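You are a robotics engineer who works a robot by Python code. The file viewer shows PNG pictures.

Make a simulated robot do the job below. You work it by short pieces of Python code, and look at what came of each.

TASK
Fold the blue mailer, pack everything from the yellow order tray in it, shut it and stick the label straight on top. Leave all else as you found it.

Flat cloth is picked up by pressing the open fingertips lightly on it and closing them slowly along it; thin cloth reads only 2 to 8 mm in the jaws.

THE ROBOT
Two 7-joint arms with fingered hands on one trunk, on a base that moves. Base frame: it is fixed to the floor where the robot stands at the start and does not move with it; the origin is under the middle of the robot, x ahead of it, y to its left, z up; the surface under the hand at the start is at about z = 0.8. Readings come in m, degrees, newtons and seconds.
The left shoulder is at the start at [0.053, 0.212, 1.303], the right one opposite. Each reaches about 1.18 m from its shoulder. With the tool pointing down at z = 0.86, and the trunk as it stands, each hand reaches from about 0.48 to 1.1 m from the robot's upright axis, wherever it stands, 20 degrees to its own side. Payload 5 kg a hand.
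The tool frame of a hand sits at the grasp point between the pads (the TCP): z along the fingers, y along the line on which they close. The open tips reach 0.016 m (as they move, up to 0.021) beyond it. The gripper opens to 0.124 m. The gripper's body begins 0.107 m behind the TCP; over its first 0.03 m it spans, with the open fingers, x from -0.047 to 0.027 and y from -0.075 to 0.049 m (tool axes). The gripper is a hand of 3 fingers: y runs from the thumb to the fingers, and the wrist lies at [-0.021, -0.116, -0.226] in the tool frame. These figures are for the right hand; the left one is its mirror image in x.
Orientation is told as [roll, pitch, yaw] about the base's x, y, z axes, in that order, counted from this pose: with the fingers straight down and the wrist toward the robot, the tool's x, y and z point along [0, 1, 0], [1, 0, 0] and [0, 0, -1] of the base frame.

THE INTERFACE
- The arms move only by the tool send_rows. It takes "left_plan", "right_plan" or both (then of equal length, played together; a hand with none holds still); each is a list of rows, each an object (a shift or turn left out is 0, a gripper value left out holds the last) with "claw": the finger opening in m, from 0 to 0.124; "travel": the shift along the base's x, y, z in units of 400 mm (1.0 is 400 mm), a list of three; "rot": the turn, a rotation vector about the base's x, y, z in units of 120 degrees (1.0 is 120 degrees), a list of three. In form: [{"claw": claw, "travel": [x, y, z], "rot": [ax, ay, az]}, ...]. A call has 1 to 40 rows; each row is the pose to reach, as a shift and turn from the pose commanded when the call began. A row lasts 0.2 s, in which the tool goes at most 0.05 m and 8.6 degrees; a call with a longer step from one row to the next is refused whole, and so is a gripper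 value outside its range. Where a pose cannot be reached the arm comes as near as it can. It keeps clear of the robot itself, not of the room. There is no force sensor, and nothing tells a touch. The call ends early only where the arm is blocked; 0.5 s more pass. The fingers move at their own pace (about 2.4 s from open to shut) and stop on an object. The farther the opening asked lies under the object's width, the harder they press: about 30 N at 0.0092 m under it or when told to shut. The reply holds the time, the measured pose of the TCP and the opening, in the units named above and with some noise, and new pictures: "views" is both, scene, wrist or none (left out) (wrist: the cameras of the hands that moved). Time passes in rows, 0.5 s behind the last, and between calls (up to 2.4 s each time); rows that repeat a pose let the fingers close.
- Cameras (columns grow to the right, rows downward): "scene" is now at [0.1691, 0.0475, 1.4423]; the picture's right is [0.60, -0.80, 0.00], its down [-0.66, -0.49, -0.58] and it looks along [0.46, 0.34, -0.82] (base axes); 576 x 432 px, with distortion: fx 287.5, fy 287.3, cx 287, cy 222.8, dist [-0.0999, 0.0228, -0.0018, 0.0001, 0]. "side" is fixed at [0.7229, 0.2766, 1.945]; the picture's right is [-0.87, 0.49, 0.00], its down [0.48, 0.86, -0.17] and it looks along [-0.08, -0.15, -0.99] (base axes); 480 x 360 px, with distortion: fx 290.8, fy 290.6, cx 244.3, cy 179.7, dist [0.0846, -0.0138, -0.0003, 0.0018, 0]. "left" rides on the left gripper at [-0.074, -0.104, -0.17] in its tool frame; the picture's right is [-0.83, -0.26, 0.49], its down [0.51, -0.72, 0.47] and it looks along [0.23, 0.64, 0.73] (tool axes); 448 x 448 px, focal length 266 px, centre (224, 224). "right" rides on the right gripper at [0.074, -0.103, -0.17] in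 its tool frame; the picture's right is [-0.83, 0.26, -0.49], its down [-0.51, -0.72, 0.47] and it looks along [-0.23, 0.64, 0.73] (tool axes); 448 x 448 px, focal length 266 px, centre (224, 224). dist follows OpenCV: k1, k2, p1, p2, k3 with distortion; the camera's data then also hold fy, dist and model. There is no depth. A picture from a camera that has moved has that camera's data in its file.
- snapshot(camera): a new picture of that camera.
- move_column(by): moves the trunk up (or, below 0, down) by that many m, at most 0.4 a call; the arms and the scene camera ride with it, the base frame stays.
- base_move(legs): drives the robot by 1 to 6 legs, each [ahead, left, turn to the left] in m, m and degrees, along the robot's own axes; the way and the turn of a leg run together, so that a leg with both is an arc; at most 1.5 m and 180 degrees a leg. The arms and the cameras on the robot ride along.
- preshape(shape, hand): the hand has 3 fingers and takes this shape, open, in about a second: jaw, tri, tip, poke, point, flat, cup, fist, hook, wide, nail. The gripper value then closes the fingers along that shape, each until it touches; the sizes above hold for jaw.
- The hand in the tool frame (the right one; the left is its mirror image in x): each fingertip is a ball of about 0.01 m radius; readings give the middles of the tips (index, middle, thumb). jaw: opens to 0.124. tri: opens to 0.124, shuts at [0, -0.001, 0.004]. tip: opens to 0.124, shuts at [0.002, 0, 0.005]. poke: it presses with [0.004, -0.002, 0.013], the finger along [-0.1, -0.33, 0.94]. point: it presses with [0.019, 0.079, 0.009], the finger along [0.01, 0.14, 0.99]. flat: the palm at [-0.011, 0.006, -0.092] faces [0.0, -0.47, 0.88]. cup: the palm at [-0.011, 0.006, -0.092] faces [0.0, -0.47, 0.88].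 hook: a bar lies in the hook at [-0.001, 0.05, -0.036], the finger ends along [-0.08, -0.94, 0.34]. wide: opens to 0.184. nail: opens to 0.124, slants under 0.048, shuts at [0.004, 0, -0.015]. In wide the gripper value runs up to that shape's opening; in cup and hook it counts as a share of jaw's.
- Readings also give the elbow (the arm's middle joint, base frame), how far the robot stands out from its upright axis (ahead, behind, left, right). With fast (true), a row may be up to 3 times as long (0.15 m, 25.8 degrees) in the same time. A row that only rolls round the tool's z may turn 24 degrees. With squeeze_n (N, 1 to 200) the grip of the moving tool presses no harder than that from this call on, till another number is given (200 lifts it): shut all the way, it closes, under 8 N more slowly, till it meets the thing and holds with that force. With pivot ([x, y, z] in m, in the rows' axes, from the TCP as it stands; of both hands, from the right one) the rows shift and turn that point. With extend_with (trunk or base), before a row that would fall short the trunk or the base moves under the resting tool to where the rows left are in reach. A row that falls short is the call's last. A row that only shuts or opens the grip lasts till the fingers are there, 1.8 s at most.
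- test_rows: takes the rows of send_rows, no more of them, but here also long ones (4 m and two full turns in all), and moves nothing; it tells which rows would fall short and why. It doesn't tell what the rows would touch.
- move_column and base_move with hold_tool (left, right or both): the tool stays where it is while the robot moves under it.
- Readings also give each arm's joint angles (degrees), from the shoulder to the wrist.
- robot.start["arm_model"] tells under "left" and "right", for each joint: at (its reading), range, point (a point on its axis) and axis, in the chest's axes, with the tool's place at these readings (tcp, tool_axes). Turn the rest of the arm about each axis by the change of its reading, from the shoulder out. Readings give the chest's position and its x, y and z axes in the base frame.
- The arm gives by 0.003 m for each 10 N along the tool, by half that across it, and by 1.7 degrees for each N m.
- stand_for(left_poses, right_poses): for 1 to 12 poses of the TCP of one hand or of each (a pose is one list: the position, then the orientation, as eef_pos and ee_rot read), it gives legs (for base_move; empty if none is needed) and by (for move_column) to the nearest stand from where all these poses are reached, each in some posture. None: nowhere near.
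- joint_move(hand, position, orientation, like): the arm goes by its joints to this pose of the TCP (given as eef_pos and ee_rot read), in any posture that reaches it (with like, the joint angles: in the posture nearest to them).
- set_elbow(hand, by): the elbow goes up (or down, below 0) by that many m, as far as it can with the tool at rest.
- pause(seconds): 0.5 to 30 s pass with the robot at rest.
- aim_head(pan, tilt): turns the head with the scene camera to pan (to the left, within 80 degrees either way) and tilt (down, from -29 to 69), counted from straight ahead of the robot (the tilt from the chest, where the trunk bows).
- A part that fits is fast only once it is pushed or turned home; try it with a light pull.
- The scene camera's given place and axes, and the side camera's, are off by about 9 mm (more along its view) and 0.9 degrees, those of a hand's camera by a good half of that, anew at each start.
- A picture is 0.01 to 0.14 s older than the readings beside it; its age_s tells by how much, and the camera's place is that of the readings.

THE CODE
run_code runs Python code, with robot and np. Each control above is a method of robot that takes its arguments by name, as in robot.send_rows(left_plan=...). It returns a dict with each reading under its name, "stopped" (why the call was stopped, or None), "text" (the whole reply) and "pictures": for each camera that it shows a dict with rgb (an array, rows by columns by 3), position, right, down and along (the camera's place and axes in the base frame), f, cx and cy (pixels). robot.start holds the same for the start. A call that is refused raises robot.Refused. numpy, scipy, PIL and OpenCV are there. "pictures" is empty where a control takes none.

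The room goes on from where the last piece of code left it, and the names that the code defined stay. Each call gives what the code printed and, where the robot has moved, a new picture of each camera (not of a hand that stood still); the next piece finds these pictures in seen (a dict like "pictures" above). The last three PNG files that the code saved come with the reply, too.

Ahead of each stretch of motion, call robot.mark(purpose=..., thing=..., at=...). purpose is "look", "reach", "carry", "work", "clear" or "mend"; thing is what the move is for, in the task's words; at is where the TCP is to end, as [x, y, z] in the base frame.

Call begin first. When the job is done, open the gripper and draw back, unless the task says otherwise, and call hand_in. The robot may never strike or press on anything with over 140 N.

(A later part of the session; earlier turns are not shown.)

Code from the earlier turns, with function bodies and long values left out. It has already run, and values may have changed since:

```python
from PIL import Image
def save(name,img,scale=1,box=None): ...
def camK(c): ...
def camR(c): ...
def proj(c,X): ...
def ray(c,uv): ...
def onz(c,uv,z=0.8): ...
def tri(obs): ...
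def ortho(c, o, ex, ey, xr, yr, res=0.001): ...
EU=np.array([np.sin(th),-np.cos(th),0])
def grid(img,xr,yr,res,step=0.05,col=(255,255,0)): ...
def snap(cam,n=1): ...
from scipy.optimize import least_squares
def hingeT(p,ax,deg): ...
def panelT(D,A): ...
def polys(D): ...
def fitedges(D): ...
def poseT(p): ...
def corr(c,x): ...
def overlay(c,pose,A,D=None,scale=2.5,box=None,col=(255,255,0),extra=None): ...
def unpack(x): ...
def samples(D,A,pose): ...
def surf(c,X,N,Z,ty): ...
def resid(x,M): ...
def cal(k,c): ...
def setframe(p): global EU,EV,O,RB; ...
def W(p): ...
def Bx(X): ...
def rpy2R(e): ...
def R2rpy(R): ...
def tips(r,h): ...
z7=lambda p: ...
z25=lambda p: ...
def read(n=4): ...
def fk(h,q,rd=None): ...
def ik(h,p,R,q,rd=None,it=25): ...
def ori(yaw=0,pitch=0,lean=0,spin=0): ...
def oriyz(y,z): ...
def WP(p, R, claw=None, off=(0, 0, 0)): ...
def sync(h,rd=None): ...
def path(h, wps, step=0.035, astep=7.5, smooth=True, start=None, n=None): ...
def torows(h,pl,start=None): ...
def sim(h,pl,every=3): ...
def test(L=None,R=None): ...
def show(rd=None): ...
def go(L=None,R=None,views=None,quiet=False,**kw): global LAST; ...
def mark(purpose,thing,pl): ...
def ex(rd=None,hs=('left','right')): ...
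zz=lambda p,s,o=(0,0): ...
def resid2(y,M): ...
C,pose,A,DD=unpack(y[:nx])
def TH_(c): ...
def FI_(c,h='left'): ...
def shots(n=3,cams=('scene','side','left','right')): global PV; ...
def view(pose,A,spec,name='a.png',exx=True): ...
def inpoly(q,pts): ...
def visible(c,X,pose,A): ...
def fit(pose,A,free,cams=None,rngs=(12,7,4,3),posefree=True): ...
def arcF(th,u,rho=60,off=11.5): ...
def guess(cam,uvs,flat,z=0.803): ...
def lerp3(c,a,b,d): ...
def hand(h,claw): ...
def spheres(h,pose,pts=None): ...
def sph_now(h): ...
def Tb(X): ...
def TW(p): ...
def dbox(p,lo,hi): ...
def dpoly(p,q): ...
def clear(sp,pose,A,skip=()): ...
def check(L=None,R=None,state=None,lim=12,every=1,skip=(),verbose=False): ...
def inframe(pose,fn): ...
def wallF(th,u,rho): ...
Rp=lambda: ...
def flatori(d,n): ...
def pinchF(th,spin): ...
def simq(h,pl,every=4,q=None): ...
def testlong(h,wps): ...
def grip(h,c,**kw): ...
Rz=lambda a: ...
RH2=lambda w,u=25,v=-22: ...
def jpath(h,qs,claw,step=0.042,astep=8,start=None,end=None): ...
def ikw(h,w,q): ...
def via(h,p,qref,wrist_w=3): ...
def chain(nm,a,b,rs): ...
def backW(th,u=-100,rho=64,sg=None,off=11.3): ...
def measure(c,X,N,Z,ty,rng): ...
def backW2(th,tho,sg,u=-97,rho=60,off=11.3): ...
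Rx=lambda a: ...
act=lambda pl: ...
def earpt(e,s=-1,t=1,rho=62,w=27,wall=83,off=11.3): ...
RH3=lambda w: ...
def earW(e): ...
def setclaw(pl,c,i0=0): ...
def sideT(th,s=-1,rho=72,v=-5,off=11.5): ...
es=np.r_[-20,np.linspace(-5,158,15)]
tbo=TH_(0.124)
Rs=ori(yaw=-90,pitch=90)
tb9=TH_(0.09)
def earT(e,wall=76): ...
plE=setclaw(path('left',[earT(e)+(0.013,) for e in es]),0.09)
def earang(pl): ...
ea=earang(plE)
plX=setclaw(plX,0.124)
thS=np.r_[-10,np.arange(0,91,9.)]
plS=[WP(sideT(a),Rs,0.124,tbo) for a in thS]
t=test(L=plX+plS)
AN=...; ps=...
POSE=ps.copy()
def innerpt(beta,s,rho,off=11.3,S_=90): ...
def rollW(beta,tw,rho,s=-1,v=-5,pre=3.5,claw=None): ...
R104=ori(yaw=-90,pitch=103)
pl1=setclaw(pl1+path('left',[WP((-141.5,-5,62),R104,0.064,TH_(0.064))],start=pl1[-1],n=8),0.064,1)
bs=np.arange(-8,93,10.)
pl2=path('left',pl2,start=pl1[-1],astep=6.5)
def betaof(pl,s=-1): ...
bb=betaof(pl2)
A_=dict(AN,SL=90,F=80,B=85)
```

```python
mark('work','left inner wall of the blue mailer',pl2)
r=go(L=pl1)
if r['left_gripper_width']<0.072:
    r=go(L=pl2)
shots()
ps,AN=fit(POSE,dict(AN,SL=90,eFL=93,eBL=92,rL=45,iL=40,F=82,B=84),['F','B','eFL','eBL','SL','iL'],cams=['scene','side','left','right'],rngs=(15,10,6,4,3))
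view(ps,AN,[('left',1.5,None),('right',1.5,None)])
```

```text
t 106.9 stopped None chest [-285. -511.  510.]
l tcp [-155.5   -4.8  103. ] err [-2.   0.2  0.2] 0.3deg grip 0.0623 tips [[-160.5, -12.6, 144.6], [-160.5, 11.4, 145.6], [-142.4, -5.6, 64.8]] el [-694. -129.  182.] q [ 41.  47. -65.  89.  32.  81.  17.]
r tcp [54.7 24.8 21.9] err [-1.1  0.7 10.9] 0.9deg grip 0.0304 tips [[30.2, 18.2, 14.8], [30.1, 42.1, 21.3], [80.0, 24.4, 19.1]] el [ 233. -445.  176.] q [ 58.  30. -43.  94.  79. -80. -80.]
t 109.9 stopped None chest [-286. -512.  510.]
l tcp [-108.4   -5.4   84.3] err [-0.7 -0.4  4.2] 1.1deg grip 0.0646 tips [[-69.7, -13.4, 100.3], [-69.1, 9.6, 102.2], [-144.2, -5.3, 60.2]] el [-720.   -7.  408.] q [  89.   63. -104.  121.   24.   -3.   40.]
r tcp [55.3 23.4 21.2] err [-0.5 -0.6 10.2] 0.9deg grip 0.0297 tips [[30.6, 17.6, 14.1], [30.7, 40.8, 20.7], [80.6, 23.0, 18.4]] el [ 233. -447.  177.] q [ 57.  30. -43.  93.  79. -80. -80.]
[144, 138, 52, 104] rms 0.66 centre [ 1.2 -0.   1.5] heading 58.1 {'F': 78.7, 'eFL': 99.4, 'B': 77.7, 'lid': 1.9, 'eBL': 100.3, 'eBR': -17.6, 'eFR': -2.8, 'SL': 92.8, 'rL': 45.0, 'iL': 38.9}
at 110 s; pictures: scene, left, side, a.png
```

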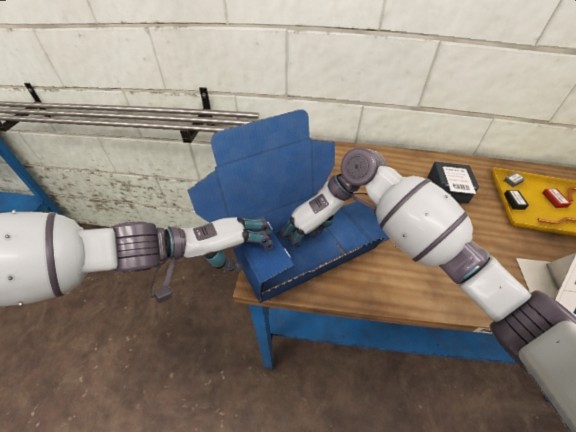

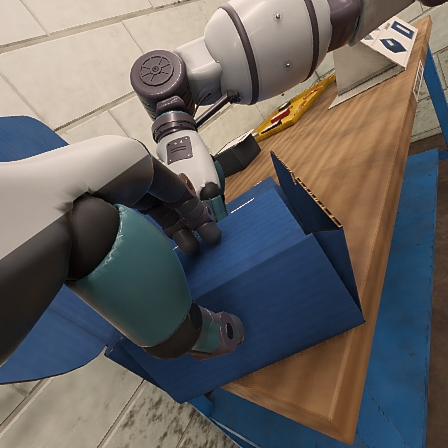

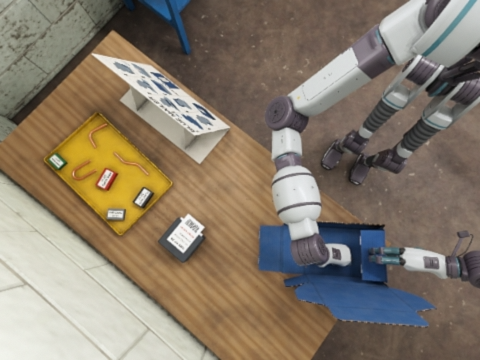

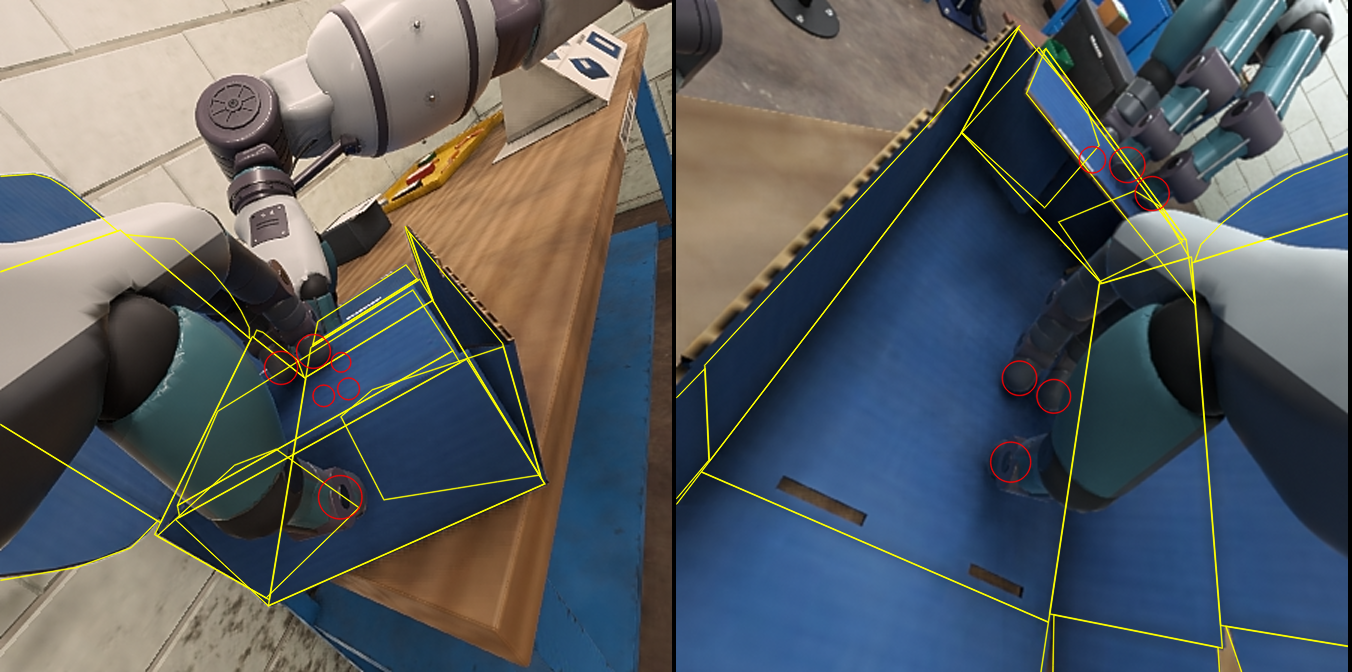

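```python
def bright(c,g=0.55):
    c=dict(c);c['rgb']=(255*(c['rgb']/255.)**g).astype(np.uint8);return c
shots(8)
b_=(180,10,380,220)
Image.fromarray(np.hstack([overlay(bright(PV['right']),None,{},scale=3.6,box=b_),overlay(bright(PV['right']),ps,dict(AN,eFL=110,eBL=110,B=80),scale=3.6,box=b_)])).save('a.png')
```

```text
at 110 s; pictures: a.png
```

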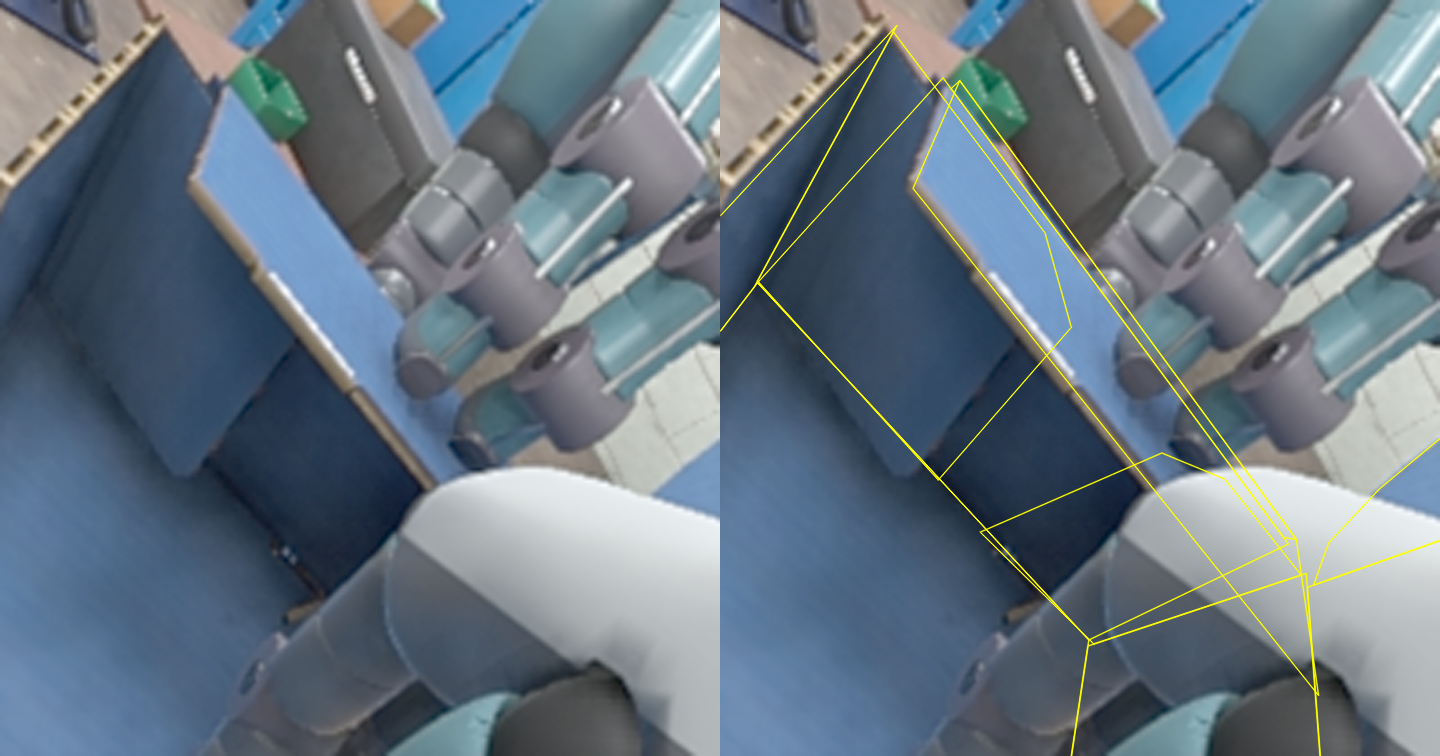

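```python
Image.fromarray(np.hstack([overlay(bright(PV['scene']),None,{},scale=7,box=(215,205,315,315)),overlay(bright(PV['scene']),ps,dict(AN,eFL=118,eBL=120,B=80),scale=7,box=(215,205,315,315))])).save('a.png')
Image.fromarray(np.hstack([overlay(bright(PV['side']),None,{},scale=8,box=(335,210,420,300)),overlay(bright(PV['left']),None,{},scale=4,box=(50,280,220,420))[:720]]+[]) if False else overlay(bright(PV['side']),None,{},scale=9,box=(325,210,420,300))).save('b.png')
Image.fromarray(overlay(bright(PV['left']),None,{},scale=4,box=(40,150,380,420))).save('c.png')
```

```text
at 110 s; pictures: a.png, b.png, c.png
```

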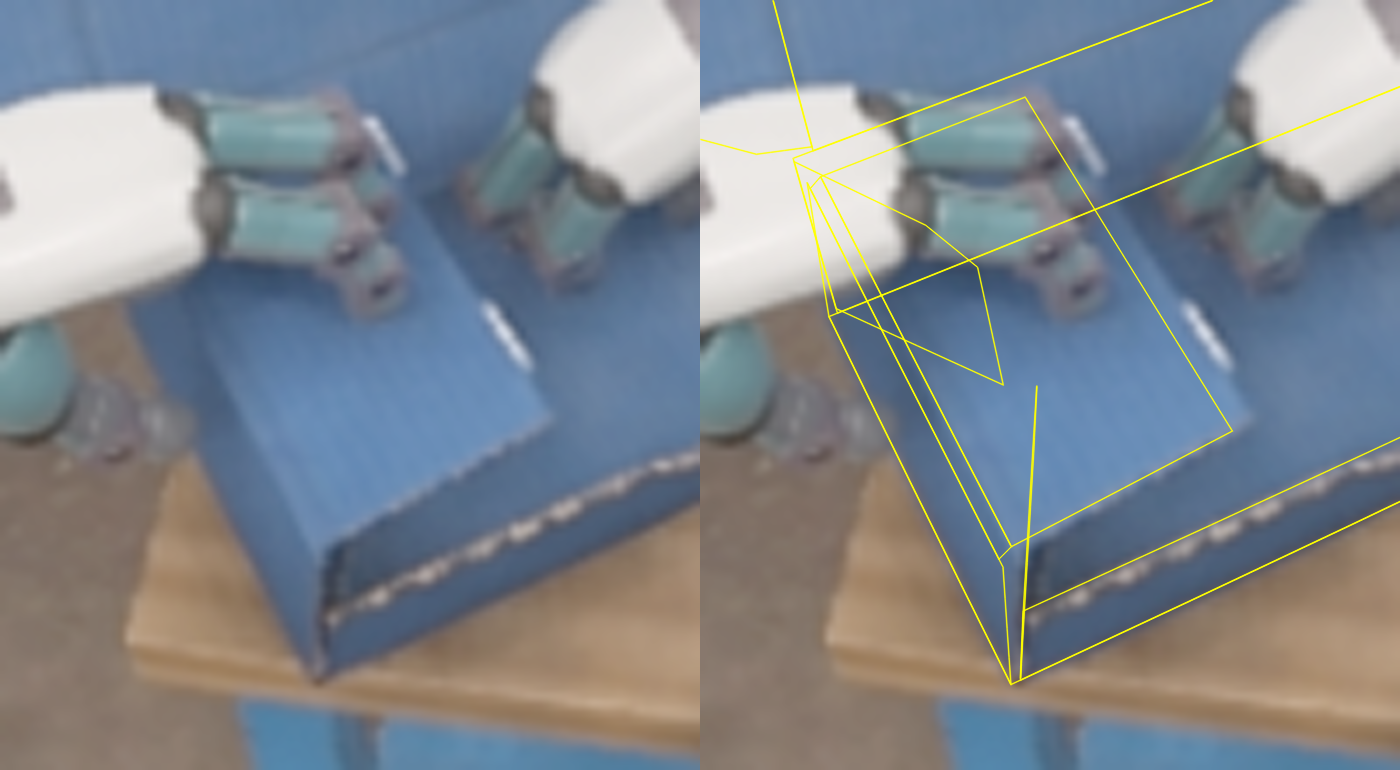

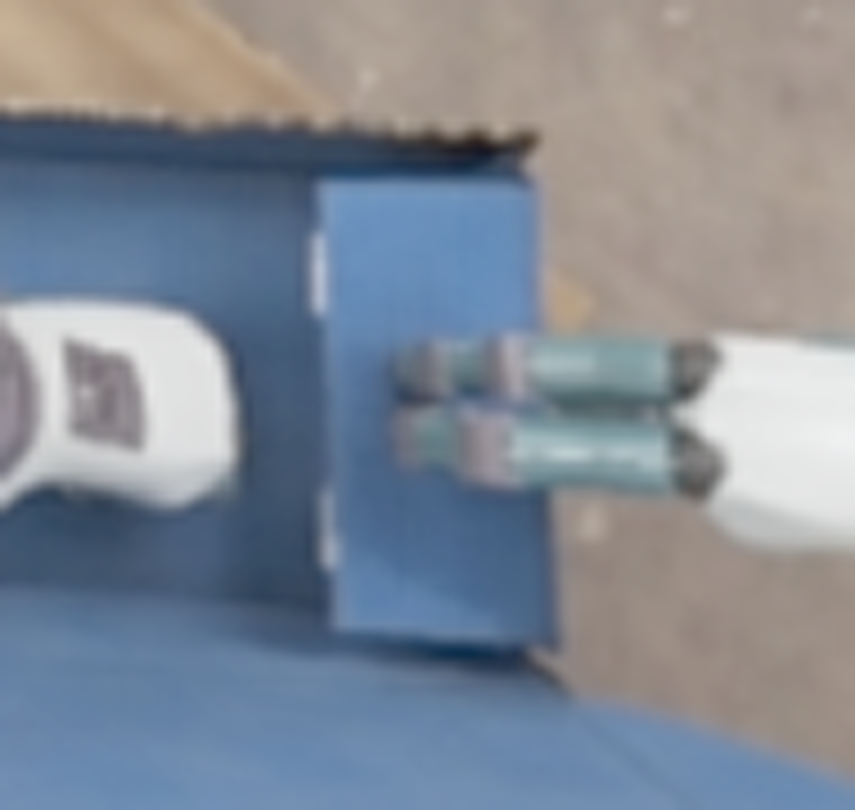

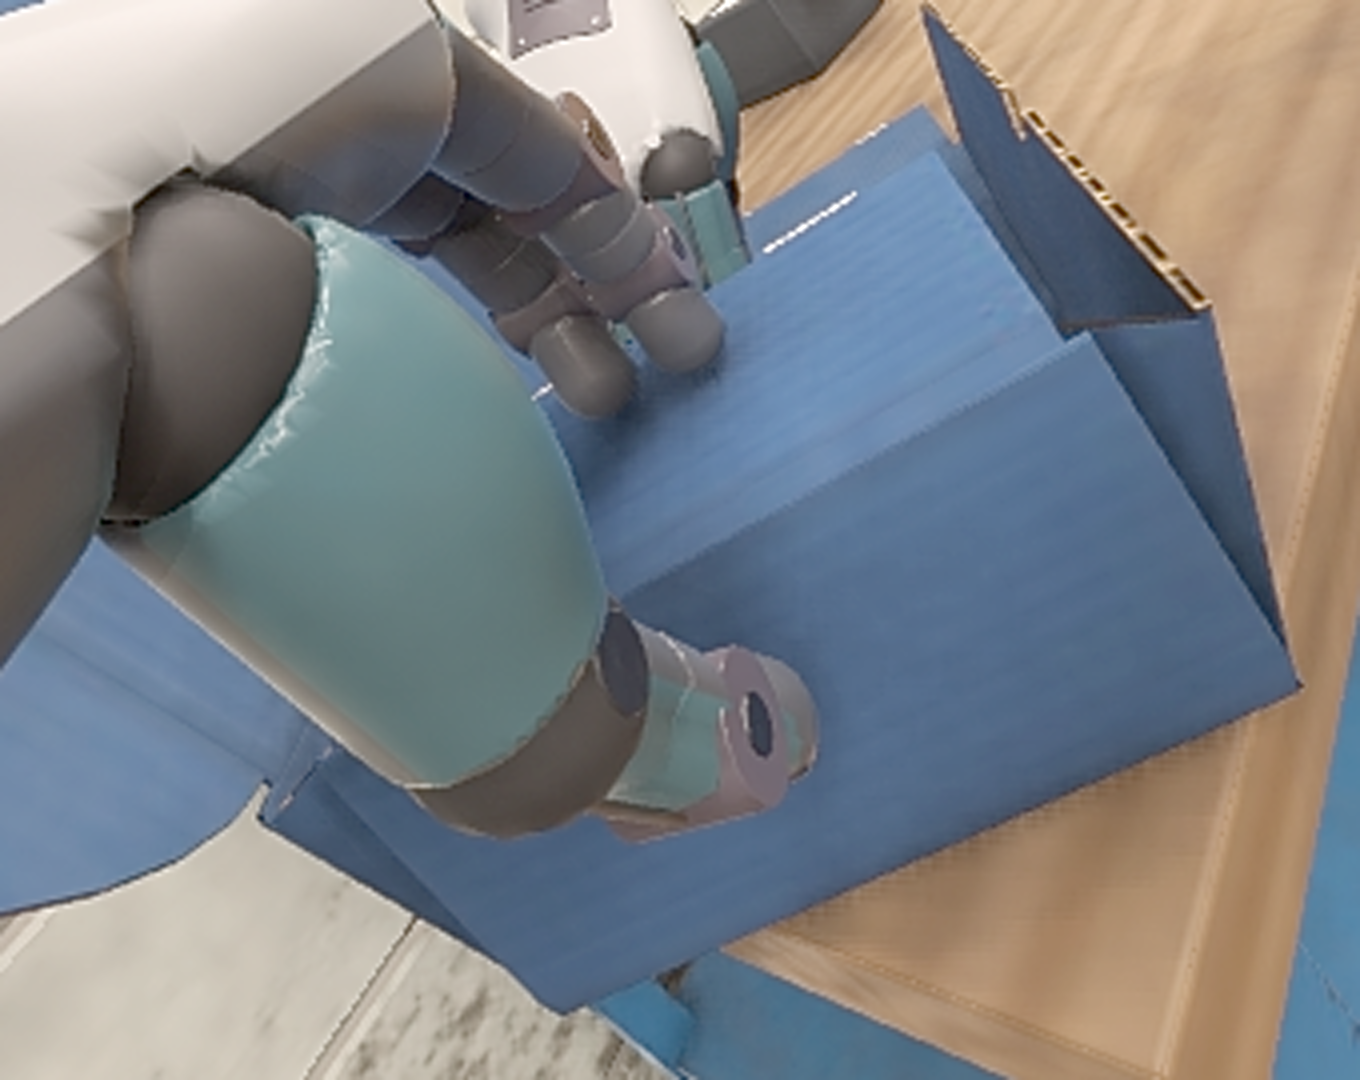

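```python
def mpt(pose,A,panel,uv):
    return (poseT(pose)@panelT(DD,A)[panel]@np.array([uv[0],uv[1],0,1]))[:3]
def fitpts(pose,A,free,obs,posefree=True):
    pose=np.array(pose,float)
    def un(z):
        p=pose.copy();p[[0,1,3]]+=z[:3]*[.001,.001,1];a=dict(A);a.update(zip(free,z[3:]));return p,a
    z0=np.r_[0,0,0,[A.get(k,0) for k in free]];sg=np.r_[np.array([1.5,1.5,.5])*(1 if posefree is True else posefree or 1e-2),[20]*len(free)]
    def res(z):
        p,a=un(z);return np.r_[np.concatenate([proj(PV[k],mpt(p,a,pn,q))[0]-uv for k,pn,q,uv in obs]),(z-z0)/sg]
    o=least_squares(res,z0);p,a=un(o.x);print('res',o.fun[:2*len(obs)].round(1),'centre',Bx(p[:3]),'%.1f'%p[3],{k:round(float(a[k]),1) for k in free});return p,a
a_,b0,h_,aw_=DD['a'],DD['b'],DD['h'],DD['aw'];u1_=a_+DD['hs'];u3_=u1_+DD['rs']+DD['hi']
zr=lambda p:zz(p,3.6,(180,10));zl=lambda p:zz(p,4,(40,150));zs=lambda p:zz(p,7,(215,205))
obs=[('right','eFL',(-DD['ue'],-b0-2.5),zr((182,480))),('right','F',(-aw_,-b0-h_),zr((161,22))),('right','iL',(-u3_,-80),zr((191,183))),('right','SL',(-u1_,-b0),zr((217,80))),('right','base',(-aw_,-b0),zr((37,285))),
 ('left','SL',(-u1_,-b0),zl((1088,336))),('left','F',(-aw_,-b0-h_),zl((1208,305))),('left','B',(-aw_,b0+h_-1),zl((263,817))),('left','SL',(-u1_,b0),zl((327,757))),('left','iL',(-u3_,-80),zl((937,153))),('left','base',(-a_,-b0),zl((1298,684))),('left','base',(-a_,b0),zl((557,1010))),
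 ('scene','iL',(-u3_,-80),zs((550,417))),('scene','SL',(-u1_,-b0),zs((322,555))),('scene','base',(-a_,-b0),zs((317,680)))]
ps2,AN2=fitpts(ps,AN,['F','B','SL','iL','eFL'],obs)
b_=(180,10,380,220)
Image.fromarray(np.hstack([overlay(bright(PV['right']),ps2,dict(AN2,eBL=e),scale=3.6,box=b_) for e in(125,140)])).save('a.png')
```

```text
res [ 0.4  1.5  0.6 -2.8  0.1  0.1 -1.   0.3 -1.9 -0.2 -1.6  0.7 -0.6 -0.1  0.5  0.5 -0.4  0.2 -0.5  0.1 -0.2  0.5  0.7 -0.1  0.1  0.7 -0.   1.1 -0.6
  0.9] centre [ 1.8 -1.6  1.5] 58.0 {'F': 76.5, 'B': 78.4, 'SL': 96.9, 'iL': 32.4, 'eFL': 123.8}
at 110 s; pictures: a.png
```

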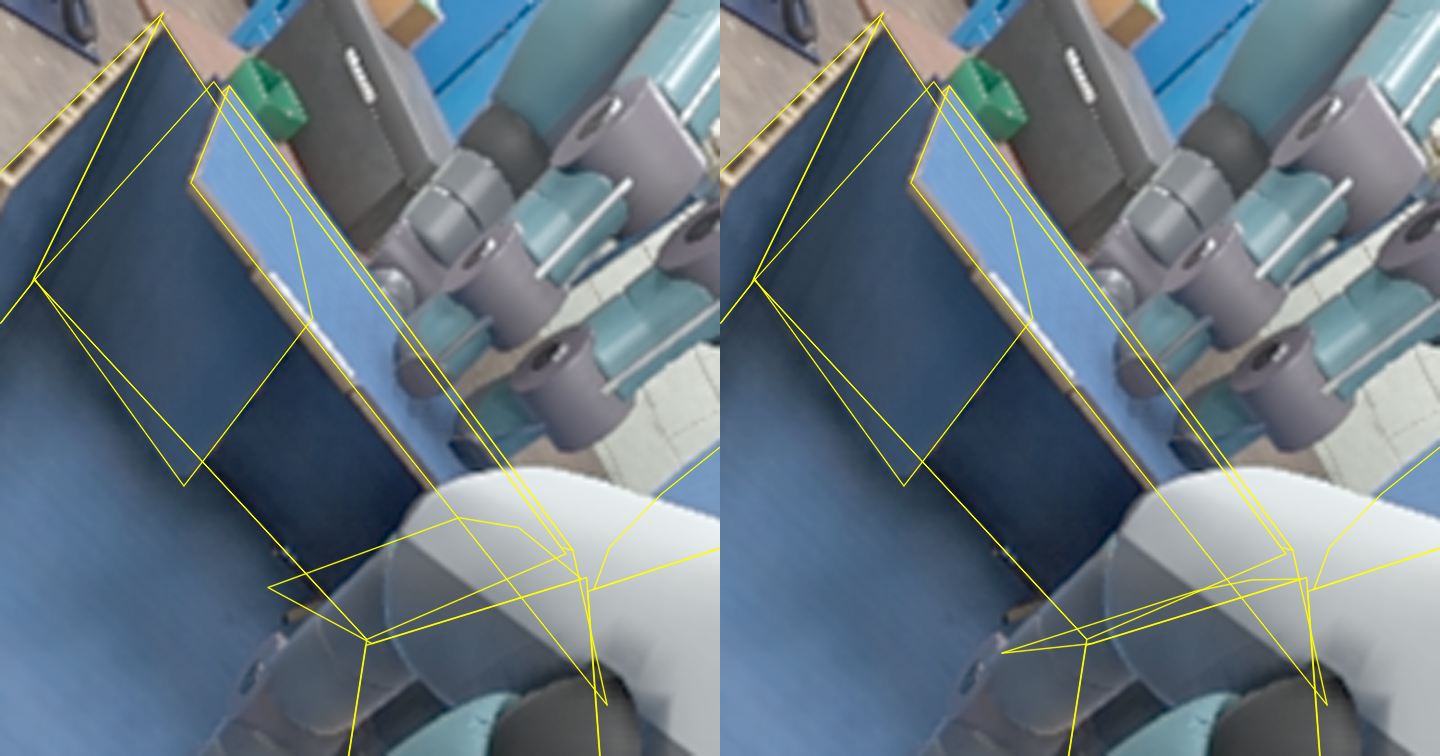

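```python
R40=ori(yaw=-90,pitch=40)
pl1=setclaw(path('left',[WP((-62,-1,109),R40,0.097,FI_(0.097))],n=6),0.097)
pl1+=[pl1[-1]]
pl2=path('left',[WP((-77,-1,107),R40,0.097,FI_(0.097))],start=pl1[-1],n=4)
check([pl1[-1]]+pl2,[RH3(21)],(ps2,dict(AN2,SL=92,eFL=95,eBL=95)),lim=6,skip=('ixtip','mdtip'));t=test(L=pl1+pl2)
if 'every row' in t['text']:
    mark('mend','left inner wall of the blue mailer',pl2)
    r=go(L=pl1+pl2)
    shots(6)
    Image.fromarray(np.hstack([overlay(bright(PV['right']),ps2,dict(AN2,SL=88,eFL=90,eBL=90),scale=3.4,box=b_),overlay(bright(PV['left']),ps2,dict(AN2,SL=88,eFL=90,eBL=90),scale=2.2,box=(60,120,400,430))])).save('a.png') if False else None
    PV={k:bright(c) for k,c in PV.items()}
    view(ps2,dict(AN2,SL=88,eFL=90,eBL=90),[('right',3.4,b_),('left',2.2,(60,120,400,430))])
```

```text
every row is in reach
left fingertips at the last pose, as now bent (base frame): [[0.37, 0.555, 0.897], [0.383, 0.574, 0.899], [0.318, 0.596, 0.843]]
t 112.3 stopped None chest [-285. -511.  511.]
l tcp [-124.8   -3.3   75. ] err [0.1 1.2 1.9] 0.2deg grip 0.097 tips [[-77.8, -11.3, 108.2], [-76.5, 11.4, 108.2], [-166.6, -3.4, 33.7]] el [-761.  -51.  344.] q [ 67.  66. -84. 117.  21.  10.  34.]
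r tcp [55.4 23.7 20.9] err [-0.4 -0.4  9.9] 0.8deg grip 0.0304 tips [[30.3, 17.4, 13.9], [30.8, 41.0, 20.3], [80.7, 23.3, 18.2]] el [ 237. -448.  178.] q [ 57.  30. -43.  94.  79. -80. -80.]
at 112 s; pictures: scene, left, side, a.png
```

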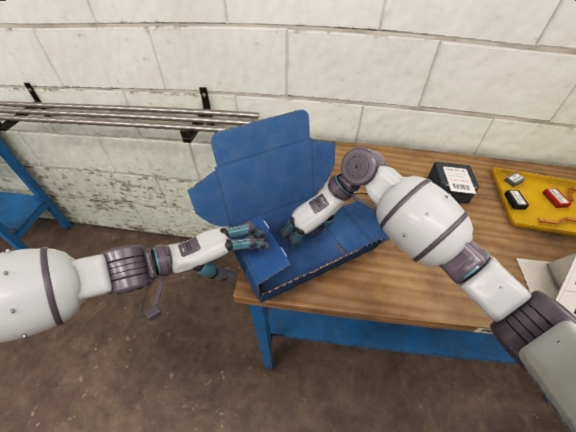

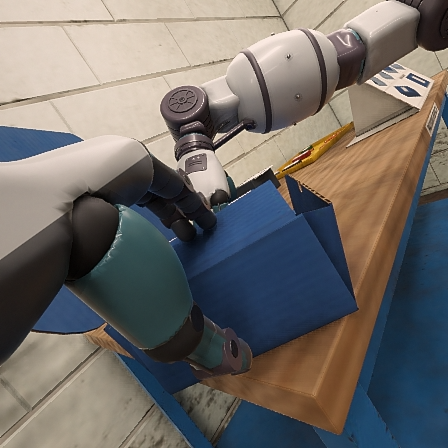

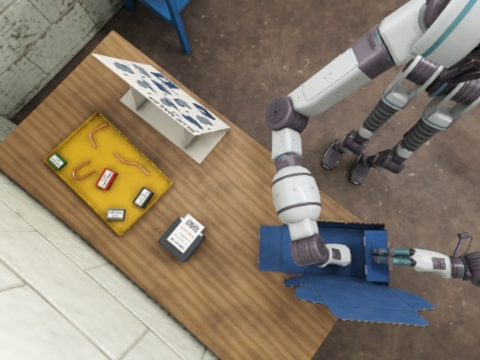

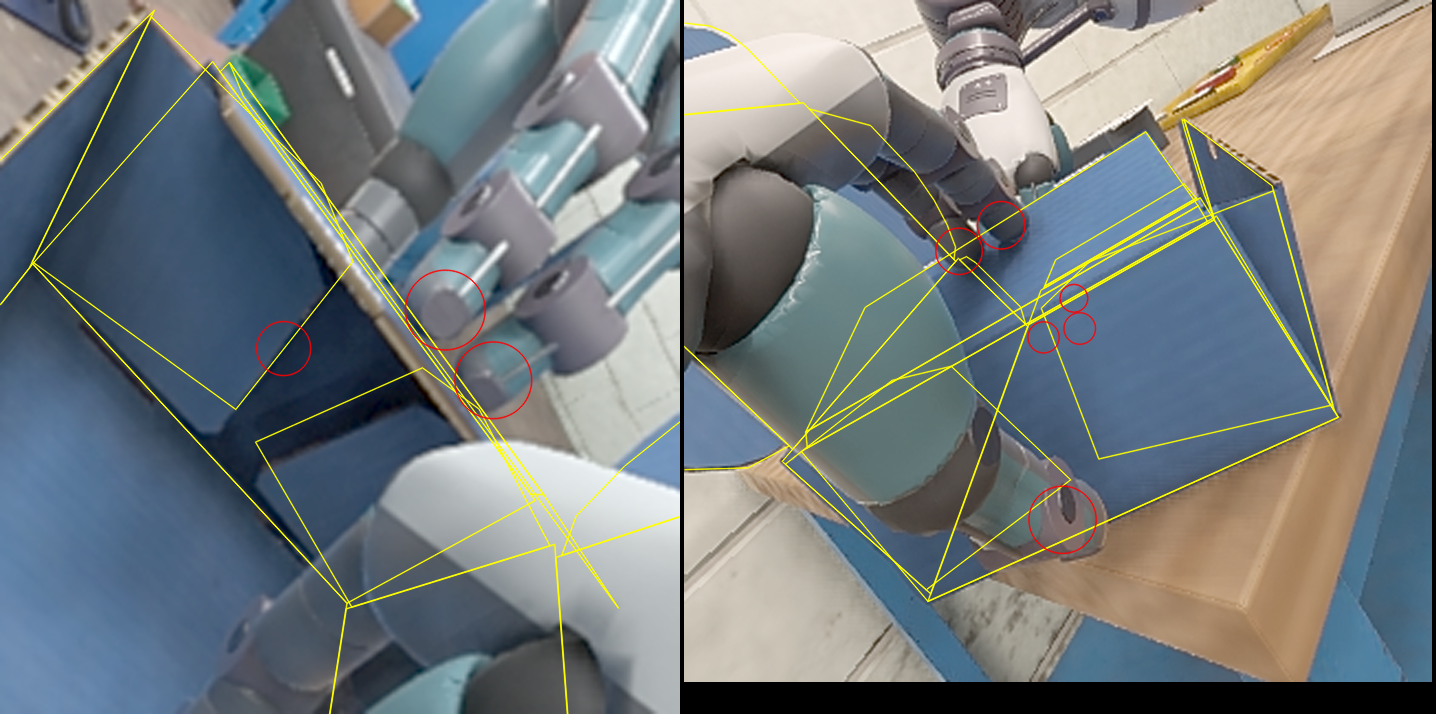

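```python
pl1=path('left',[WP((-82,-1,104),R40,0.097,FI_(0.097)),WP((-81,-1,96),ori(yaw=-90,pitch=37),0.097,FI_(0.097))],n=3)
w120=rollW(122,50,50,pre=-0.5);print(w120[2],Bx(w120[0]+w120[1]@np.array(FI_(w120[2]))*0.001))
pl2=setclaw(path('left',[w120],start=pl1[-1],n=5),w120[2])
t=test(L=pl1+pl2)
if 'every row' in t['text']:
    mark('work','left inner wall of the blue mailer',pl2)
    r=go(L=pl1+pl2)
    shots(6);PV={k:bright(c) for k,c in PV.items()}
    view(ps2,dict(AN2,SL=90,eFL=92,eBL=92,rL=60,iL=58,F=84,B=84),[('right',3.4,b_),('left',2.2,(60,120,400,430))])
```

```text
0.04775242786603218 [-79.5  -1.5  67.1]
every row is in reach
left fingertips at the last pose, as now bent (base frame): [[0.398, 0.537, 0.874], [0.41, 0.557, 0.874], [0.306, 0.603, 0.844]]
t 114.4 stopped None chest [-286. -515.  511.]
l tcp [-113.    -4.9   77.4] err [ 0.4  0.1 14.7] 3.2deg grip 0.0644 tips [[-65.7, -13.3, 89.3], [-61.1, 11.0, 90.6], [-137.5, -5.2, 67.0]] el [-681.   30.  468.] q [ 108.   58. -122.  121.   29.   -9.   44.]
r tcp [55.1 23.1 20.7] err [-0.7 -0.9  9.7] 0.7deg grip 0.0307 tips [[30.8, 17.1, 14.0], [30.5, 40.6, 20.1], [80.4, 22.7, 18.0]] el [ 233. -445.  177.] q [ 57.  30. -43.  93.  79. -80. -80.]
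at 115 s; pictures: scene, left, side, a.png
```

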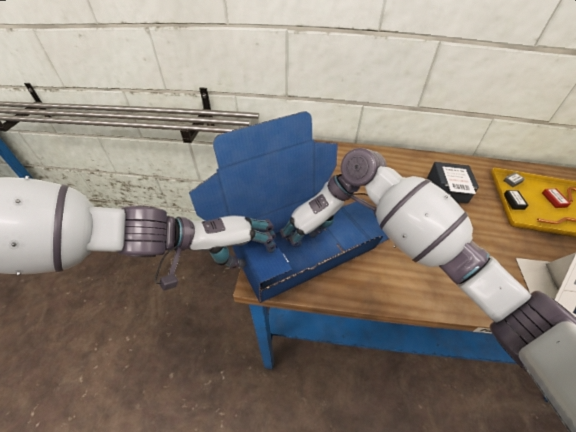

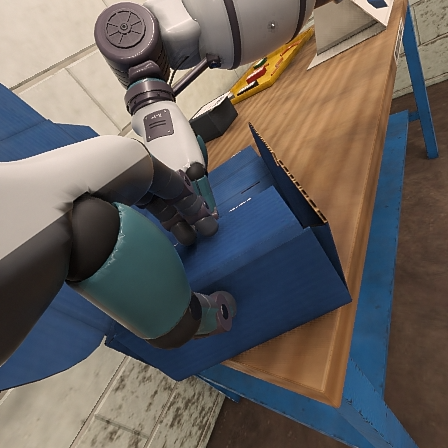

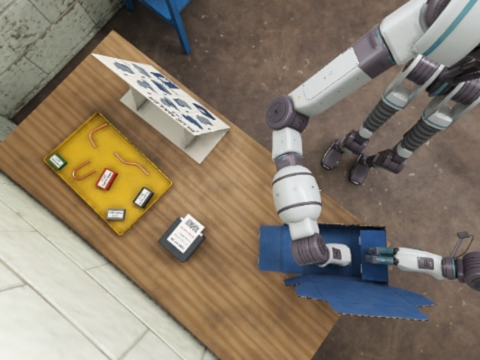

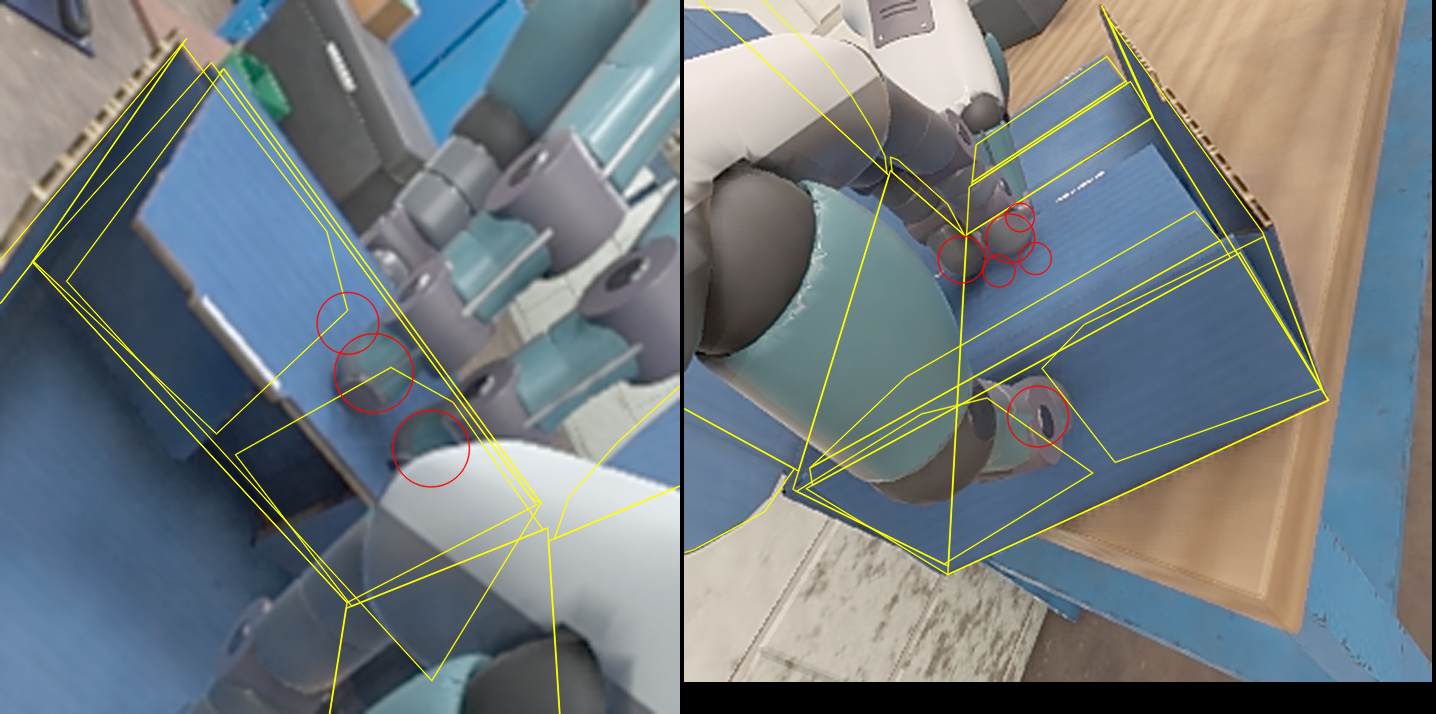

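```python
R42=ori(yaw=-90,pitch=42)
pl1=setclaw(path('left',[WP((-62,-1,108),R42,0.1,FI_(0.1))],n=6),0.1)
pl1+=[pl1[-1]]
pl2=path('left',[WP((-92,-1,104),R42,0.1,FI_(0.1))],start=pl1[-1],n=6)
t=test(L=pl1+pl2)
if 'every row' in t['text']:
    mark('mend','left inner wall of the blue mailer',pl2)
    r=go(L=pl1+pl2)
    shots(6);PV={k:bright(c) for k,c in PV.items()}
    view(ps2,dict(AN2,SL=82,eFL=82,eBL=82,rL=45,iL=45,F=80,B=80),[('right',3.4,b_),('left',2.2,(60,120,400,430))])
```

```text
every row is in reach
left fingertips at the last pose, as now bent (base frame): [[0.36, 0.561, 0.898], [0.376, 0.58, 0.901], [0.315, 0.597, 0.849]]
t 117.6 stopped None chest [-284. -511.  510.]
l tcp [-140.    -3.9   68.8] err [-0.2  0.6  1.4] 0.2deg grip 0.0969 tips [[-94.4, -11.7, 105.2], [-92.3, 12.1, 106.1], [-183.6, -3.5, 24.6]] el [-774.  -67.  338.] q [ 61.  66. -78. 116.  18.  13.  35.]
r tcp [55.4 23.6 21.3] err [-0.4 -0.4 10.3] 0.9deg grip 0.0298 tips [[31.0, 17.1, 14.7], [30.8, 40.9, 20.7], [80.7, 23.3, 18.5]] el [ 235. -448.  177.] q [ 57.  30. -43.  94.  79. -81. -80.]
at 118 s; pictures: scene, left, side, a.png
```

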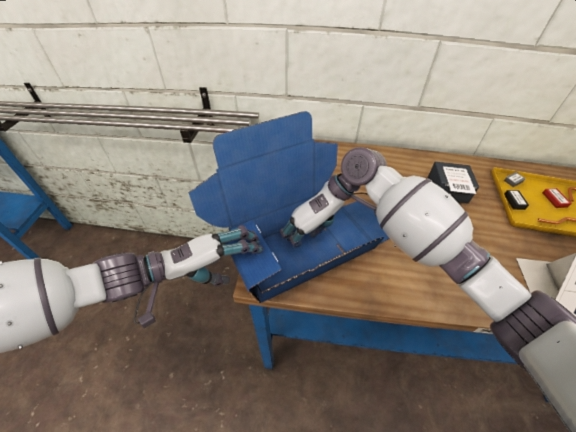

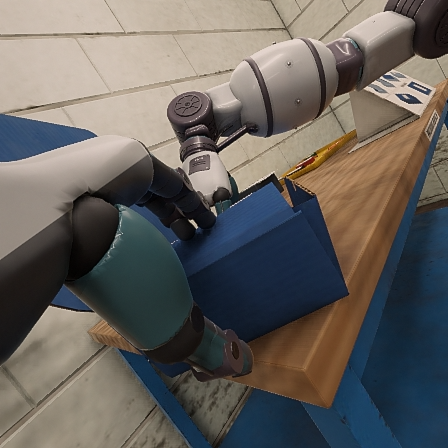

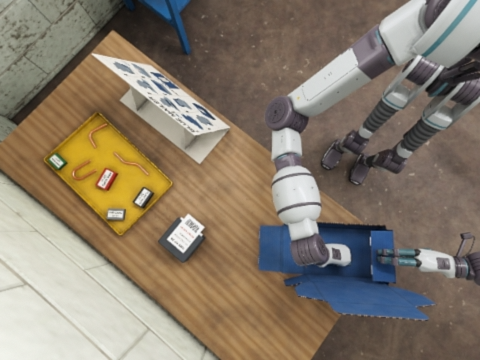

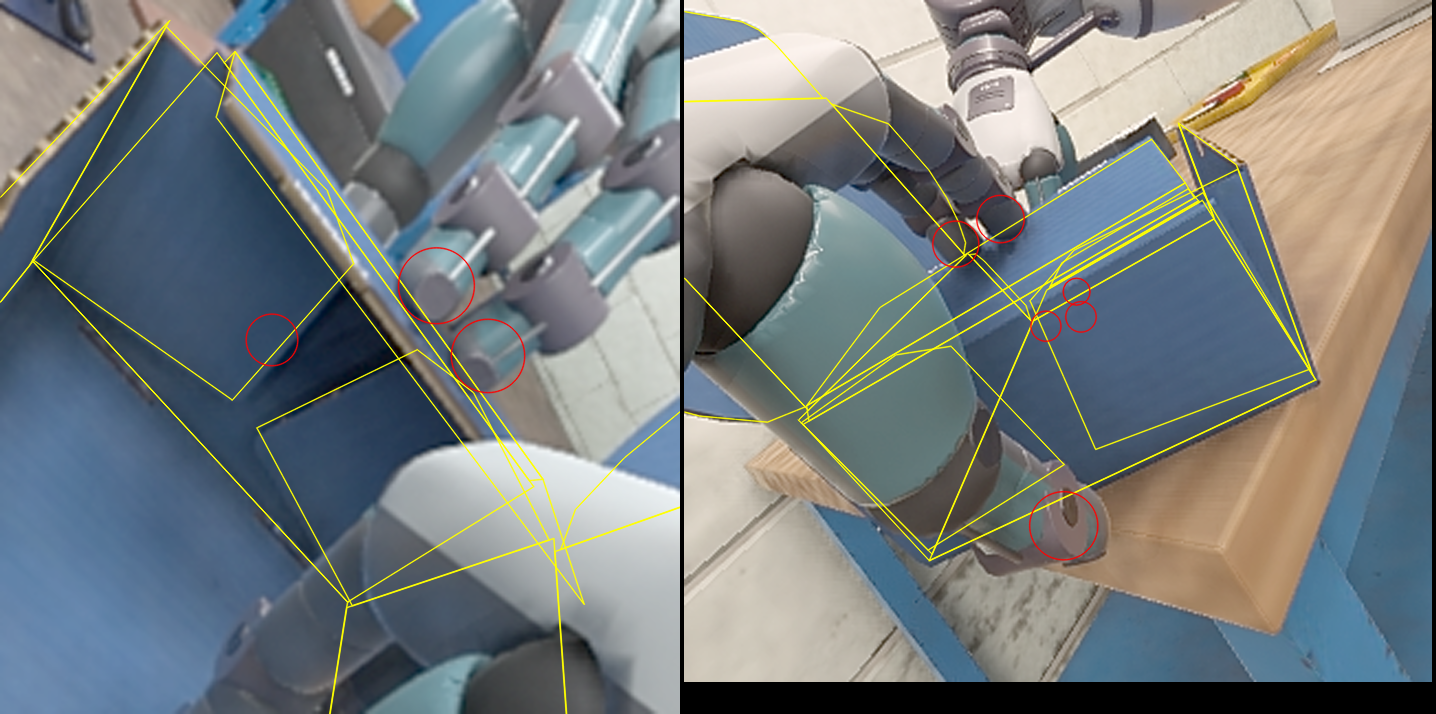

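```python
pl=[WP((u,-1,w),ori(yaw=-90,pitch=p),0.052,FI_(c)) for u,w,p,c in zip((-96,-97,-97,-98,-100),(97,89,81,73,65),(39,35,31,26,22),(.088,.079,.07,.061,.052))]
t=test(L=pl)
if 'every row' in t['text']:
    mark('work','left inner wall of the blue mailer',pl)
    r=go(L=pl)
    shots(6);PV={k:bright(c) for k,c in PV.items()}
    view(ps2,dict(AN2,SL=80,eFL=82,eBL=82,rL=66,iL=66,F=84,B=84),[('right',3.4,b_),('left',2.2,(60,120,400,430))])
```

```text
every row is in reach
left fingertips at the last pose, as now bent (base frame): [[0.378, 0.55, 0.874], [0.392, 0.569, 0.874], [0.288, 0.615, 0.831]]
t 119.2 stopped None chest [-284. -511.  510.]
l tcp [-134.1   -5.4   57.4] err [ 1.1 -0.9  1.4] 0.5deg grip 0.0807 tips [[-81.6, -12.9, 74.0], [-79.3, 10.0, 74.8], [-169.9, -5.8, 39.0]] el [-714.   10.  440.] q [ 100.   62. -117.  121.   17.   -4.   49.]
r tcp [55.4 23.4 21.1] err [-0.4 -0.6 10.1] 0.9deg grip 0.0297 tips [[29.6, 18.1, 14.0], [30.8, 40.8, 20.5], [80.7, 23.1, 18.3]] el [ 234. -449.  178.] q [ 57.  30. -43.  94.  79. -81. -80.]
at 123 s; pictures: scene, left, side, a.png
```

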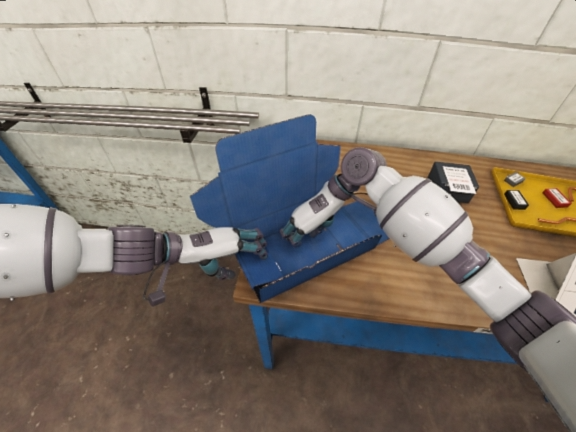

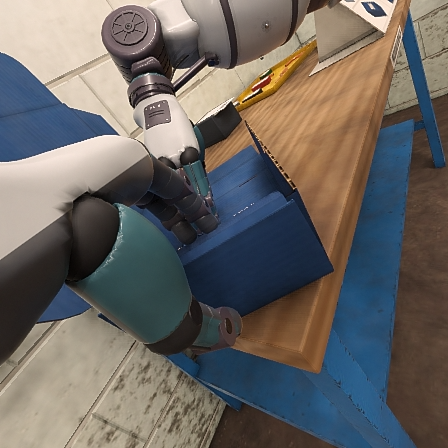

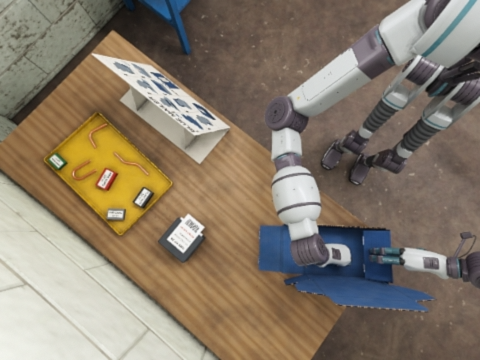

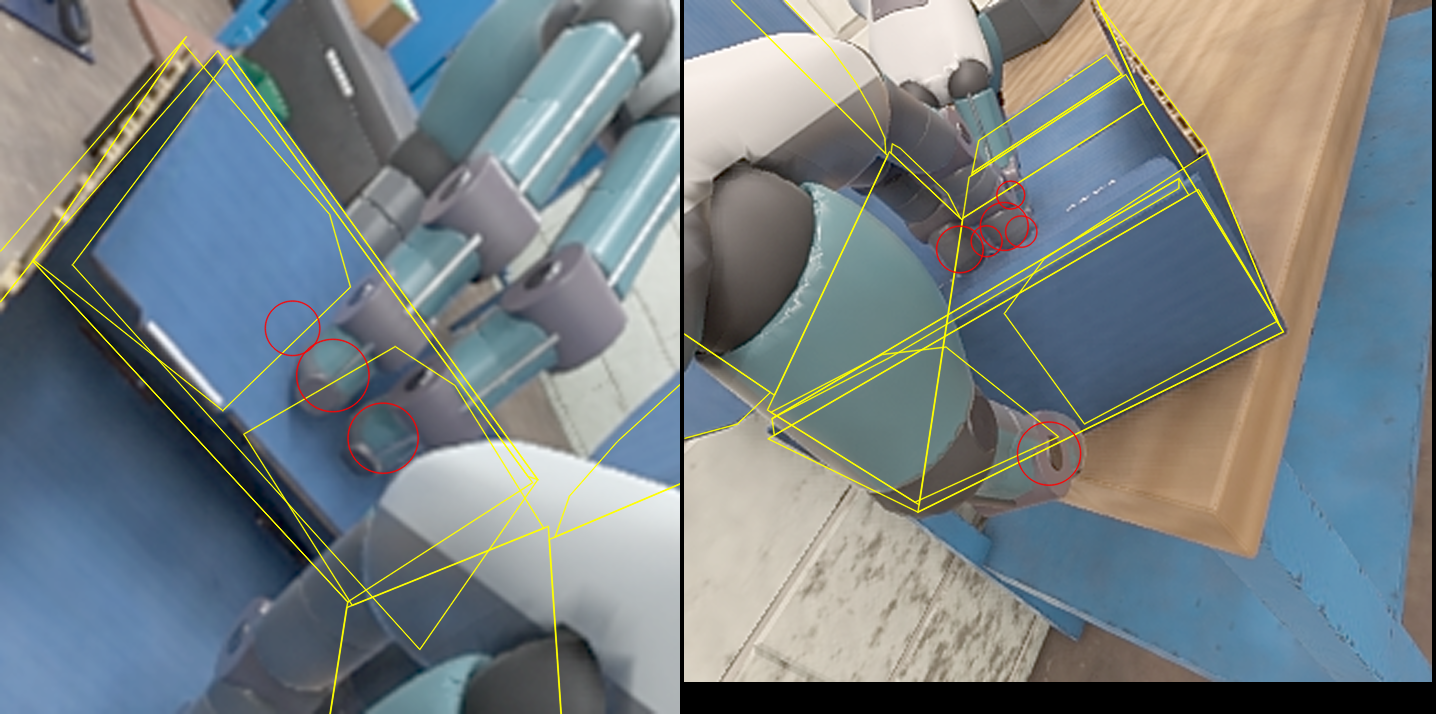

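```python
r=robot.pause(seconds=0.5);LAST=r;show();print(r['left_fingertips'])
shots(6);PV={k:bright(c) for k,c in PV.items()}
Image.fromarray(np.hstack([overlay(PV['right'],None,{},scale=3.6,box=b_),overlay(PV['left'],None,{},scale=3.6,box=(170,130,370,340))])).save('a.png')
```

```text
t 125.3 stopped None chest [-284. -511.  510.]
l tcp [-133.6   -5.6   57.3] err [ 1.6 -1.1  1.3] 0.2deg grip 0.0751 tips [[-83.6, -13.4, 72.4], [-81.4, 9.3, 72.9], [-167.0, -5.8, 38.7]] el [-709.    9.  443.] q [ 100.   62. -117.  121.   17.   -4.   49.]
r tcp [55.1 23.6 21.2] err [-0.7 -0.4 10.2] 1.0deg grip 0.0296 tips [[31.2, 16.8, 14.0], [30.5, 41.0, 20.7], [80.4, 23.3, 18.4]] el [ 234. -449.  178.] q [ 57.  30. -43.  94.  79. -80. -80.]
[[-0.0079, 0.052, 0.0048], [0.0148, 0.0543, 0.0052], [-0.0001, -0.0379, 0.0047]]
at 129 s; pictures: scene, side, a.png
```

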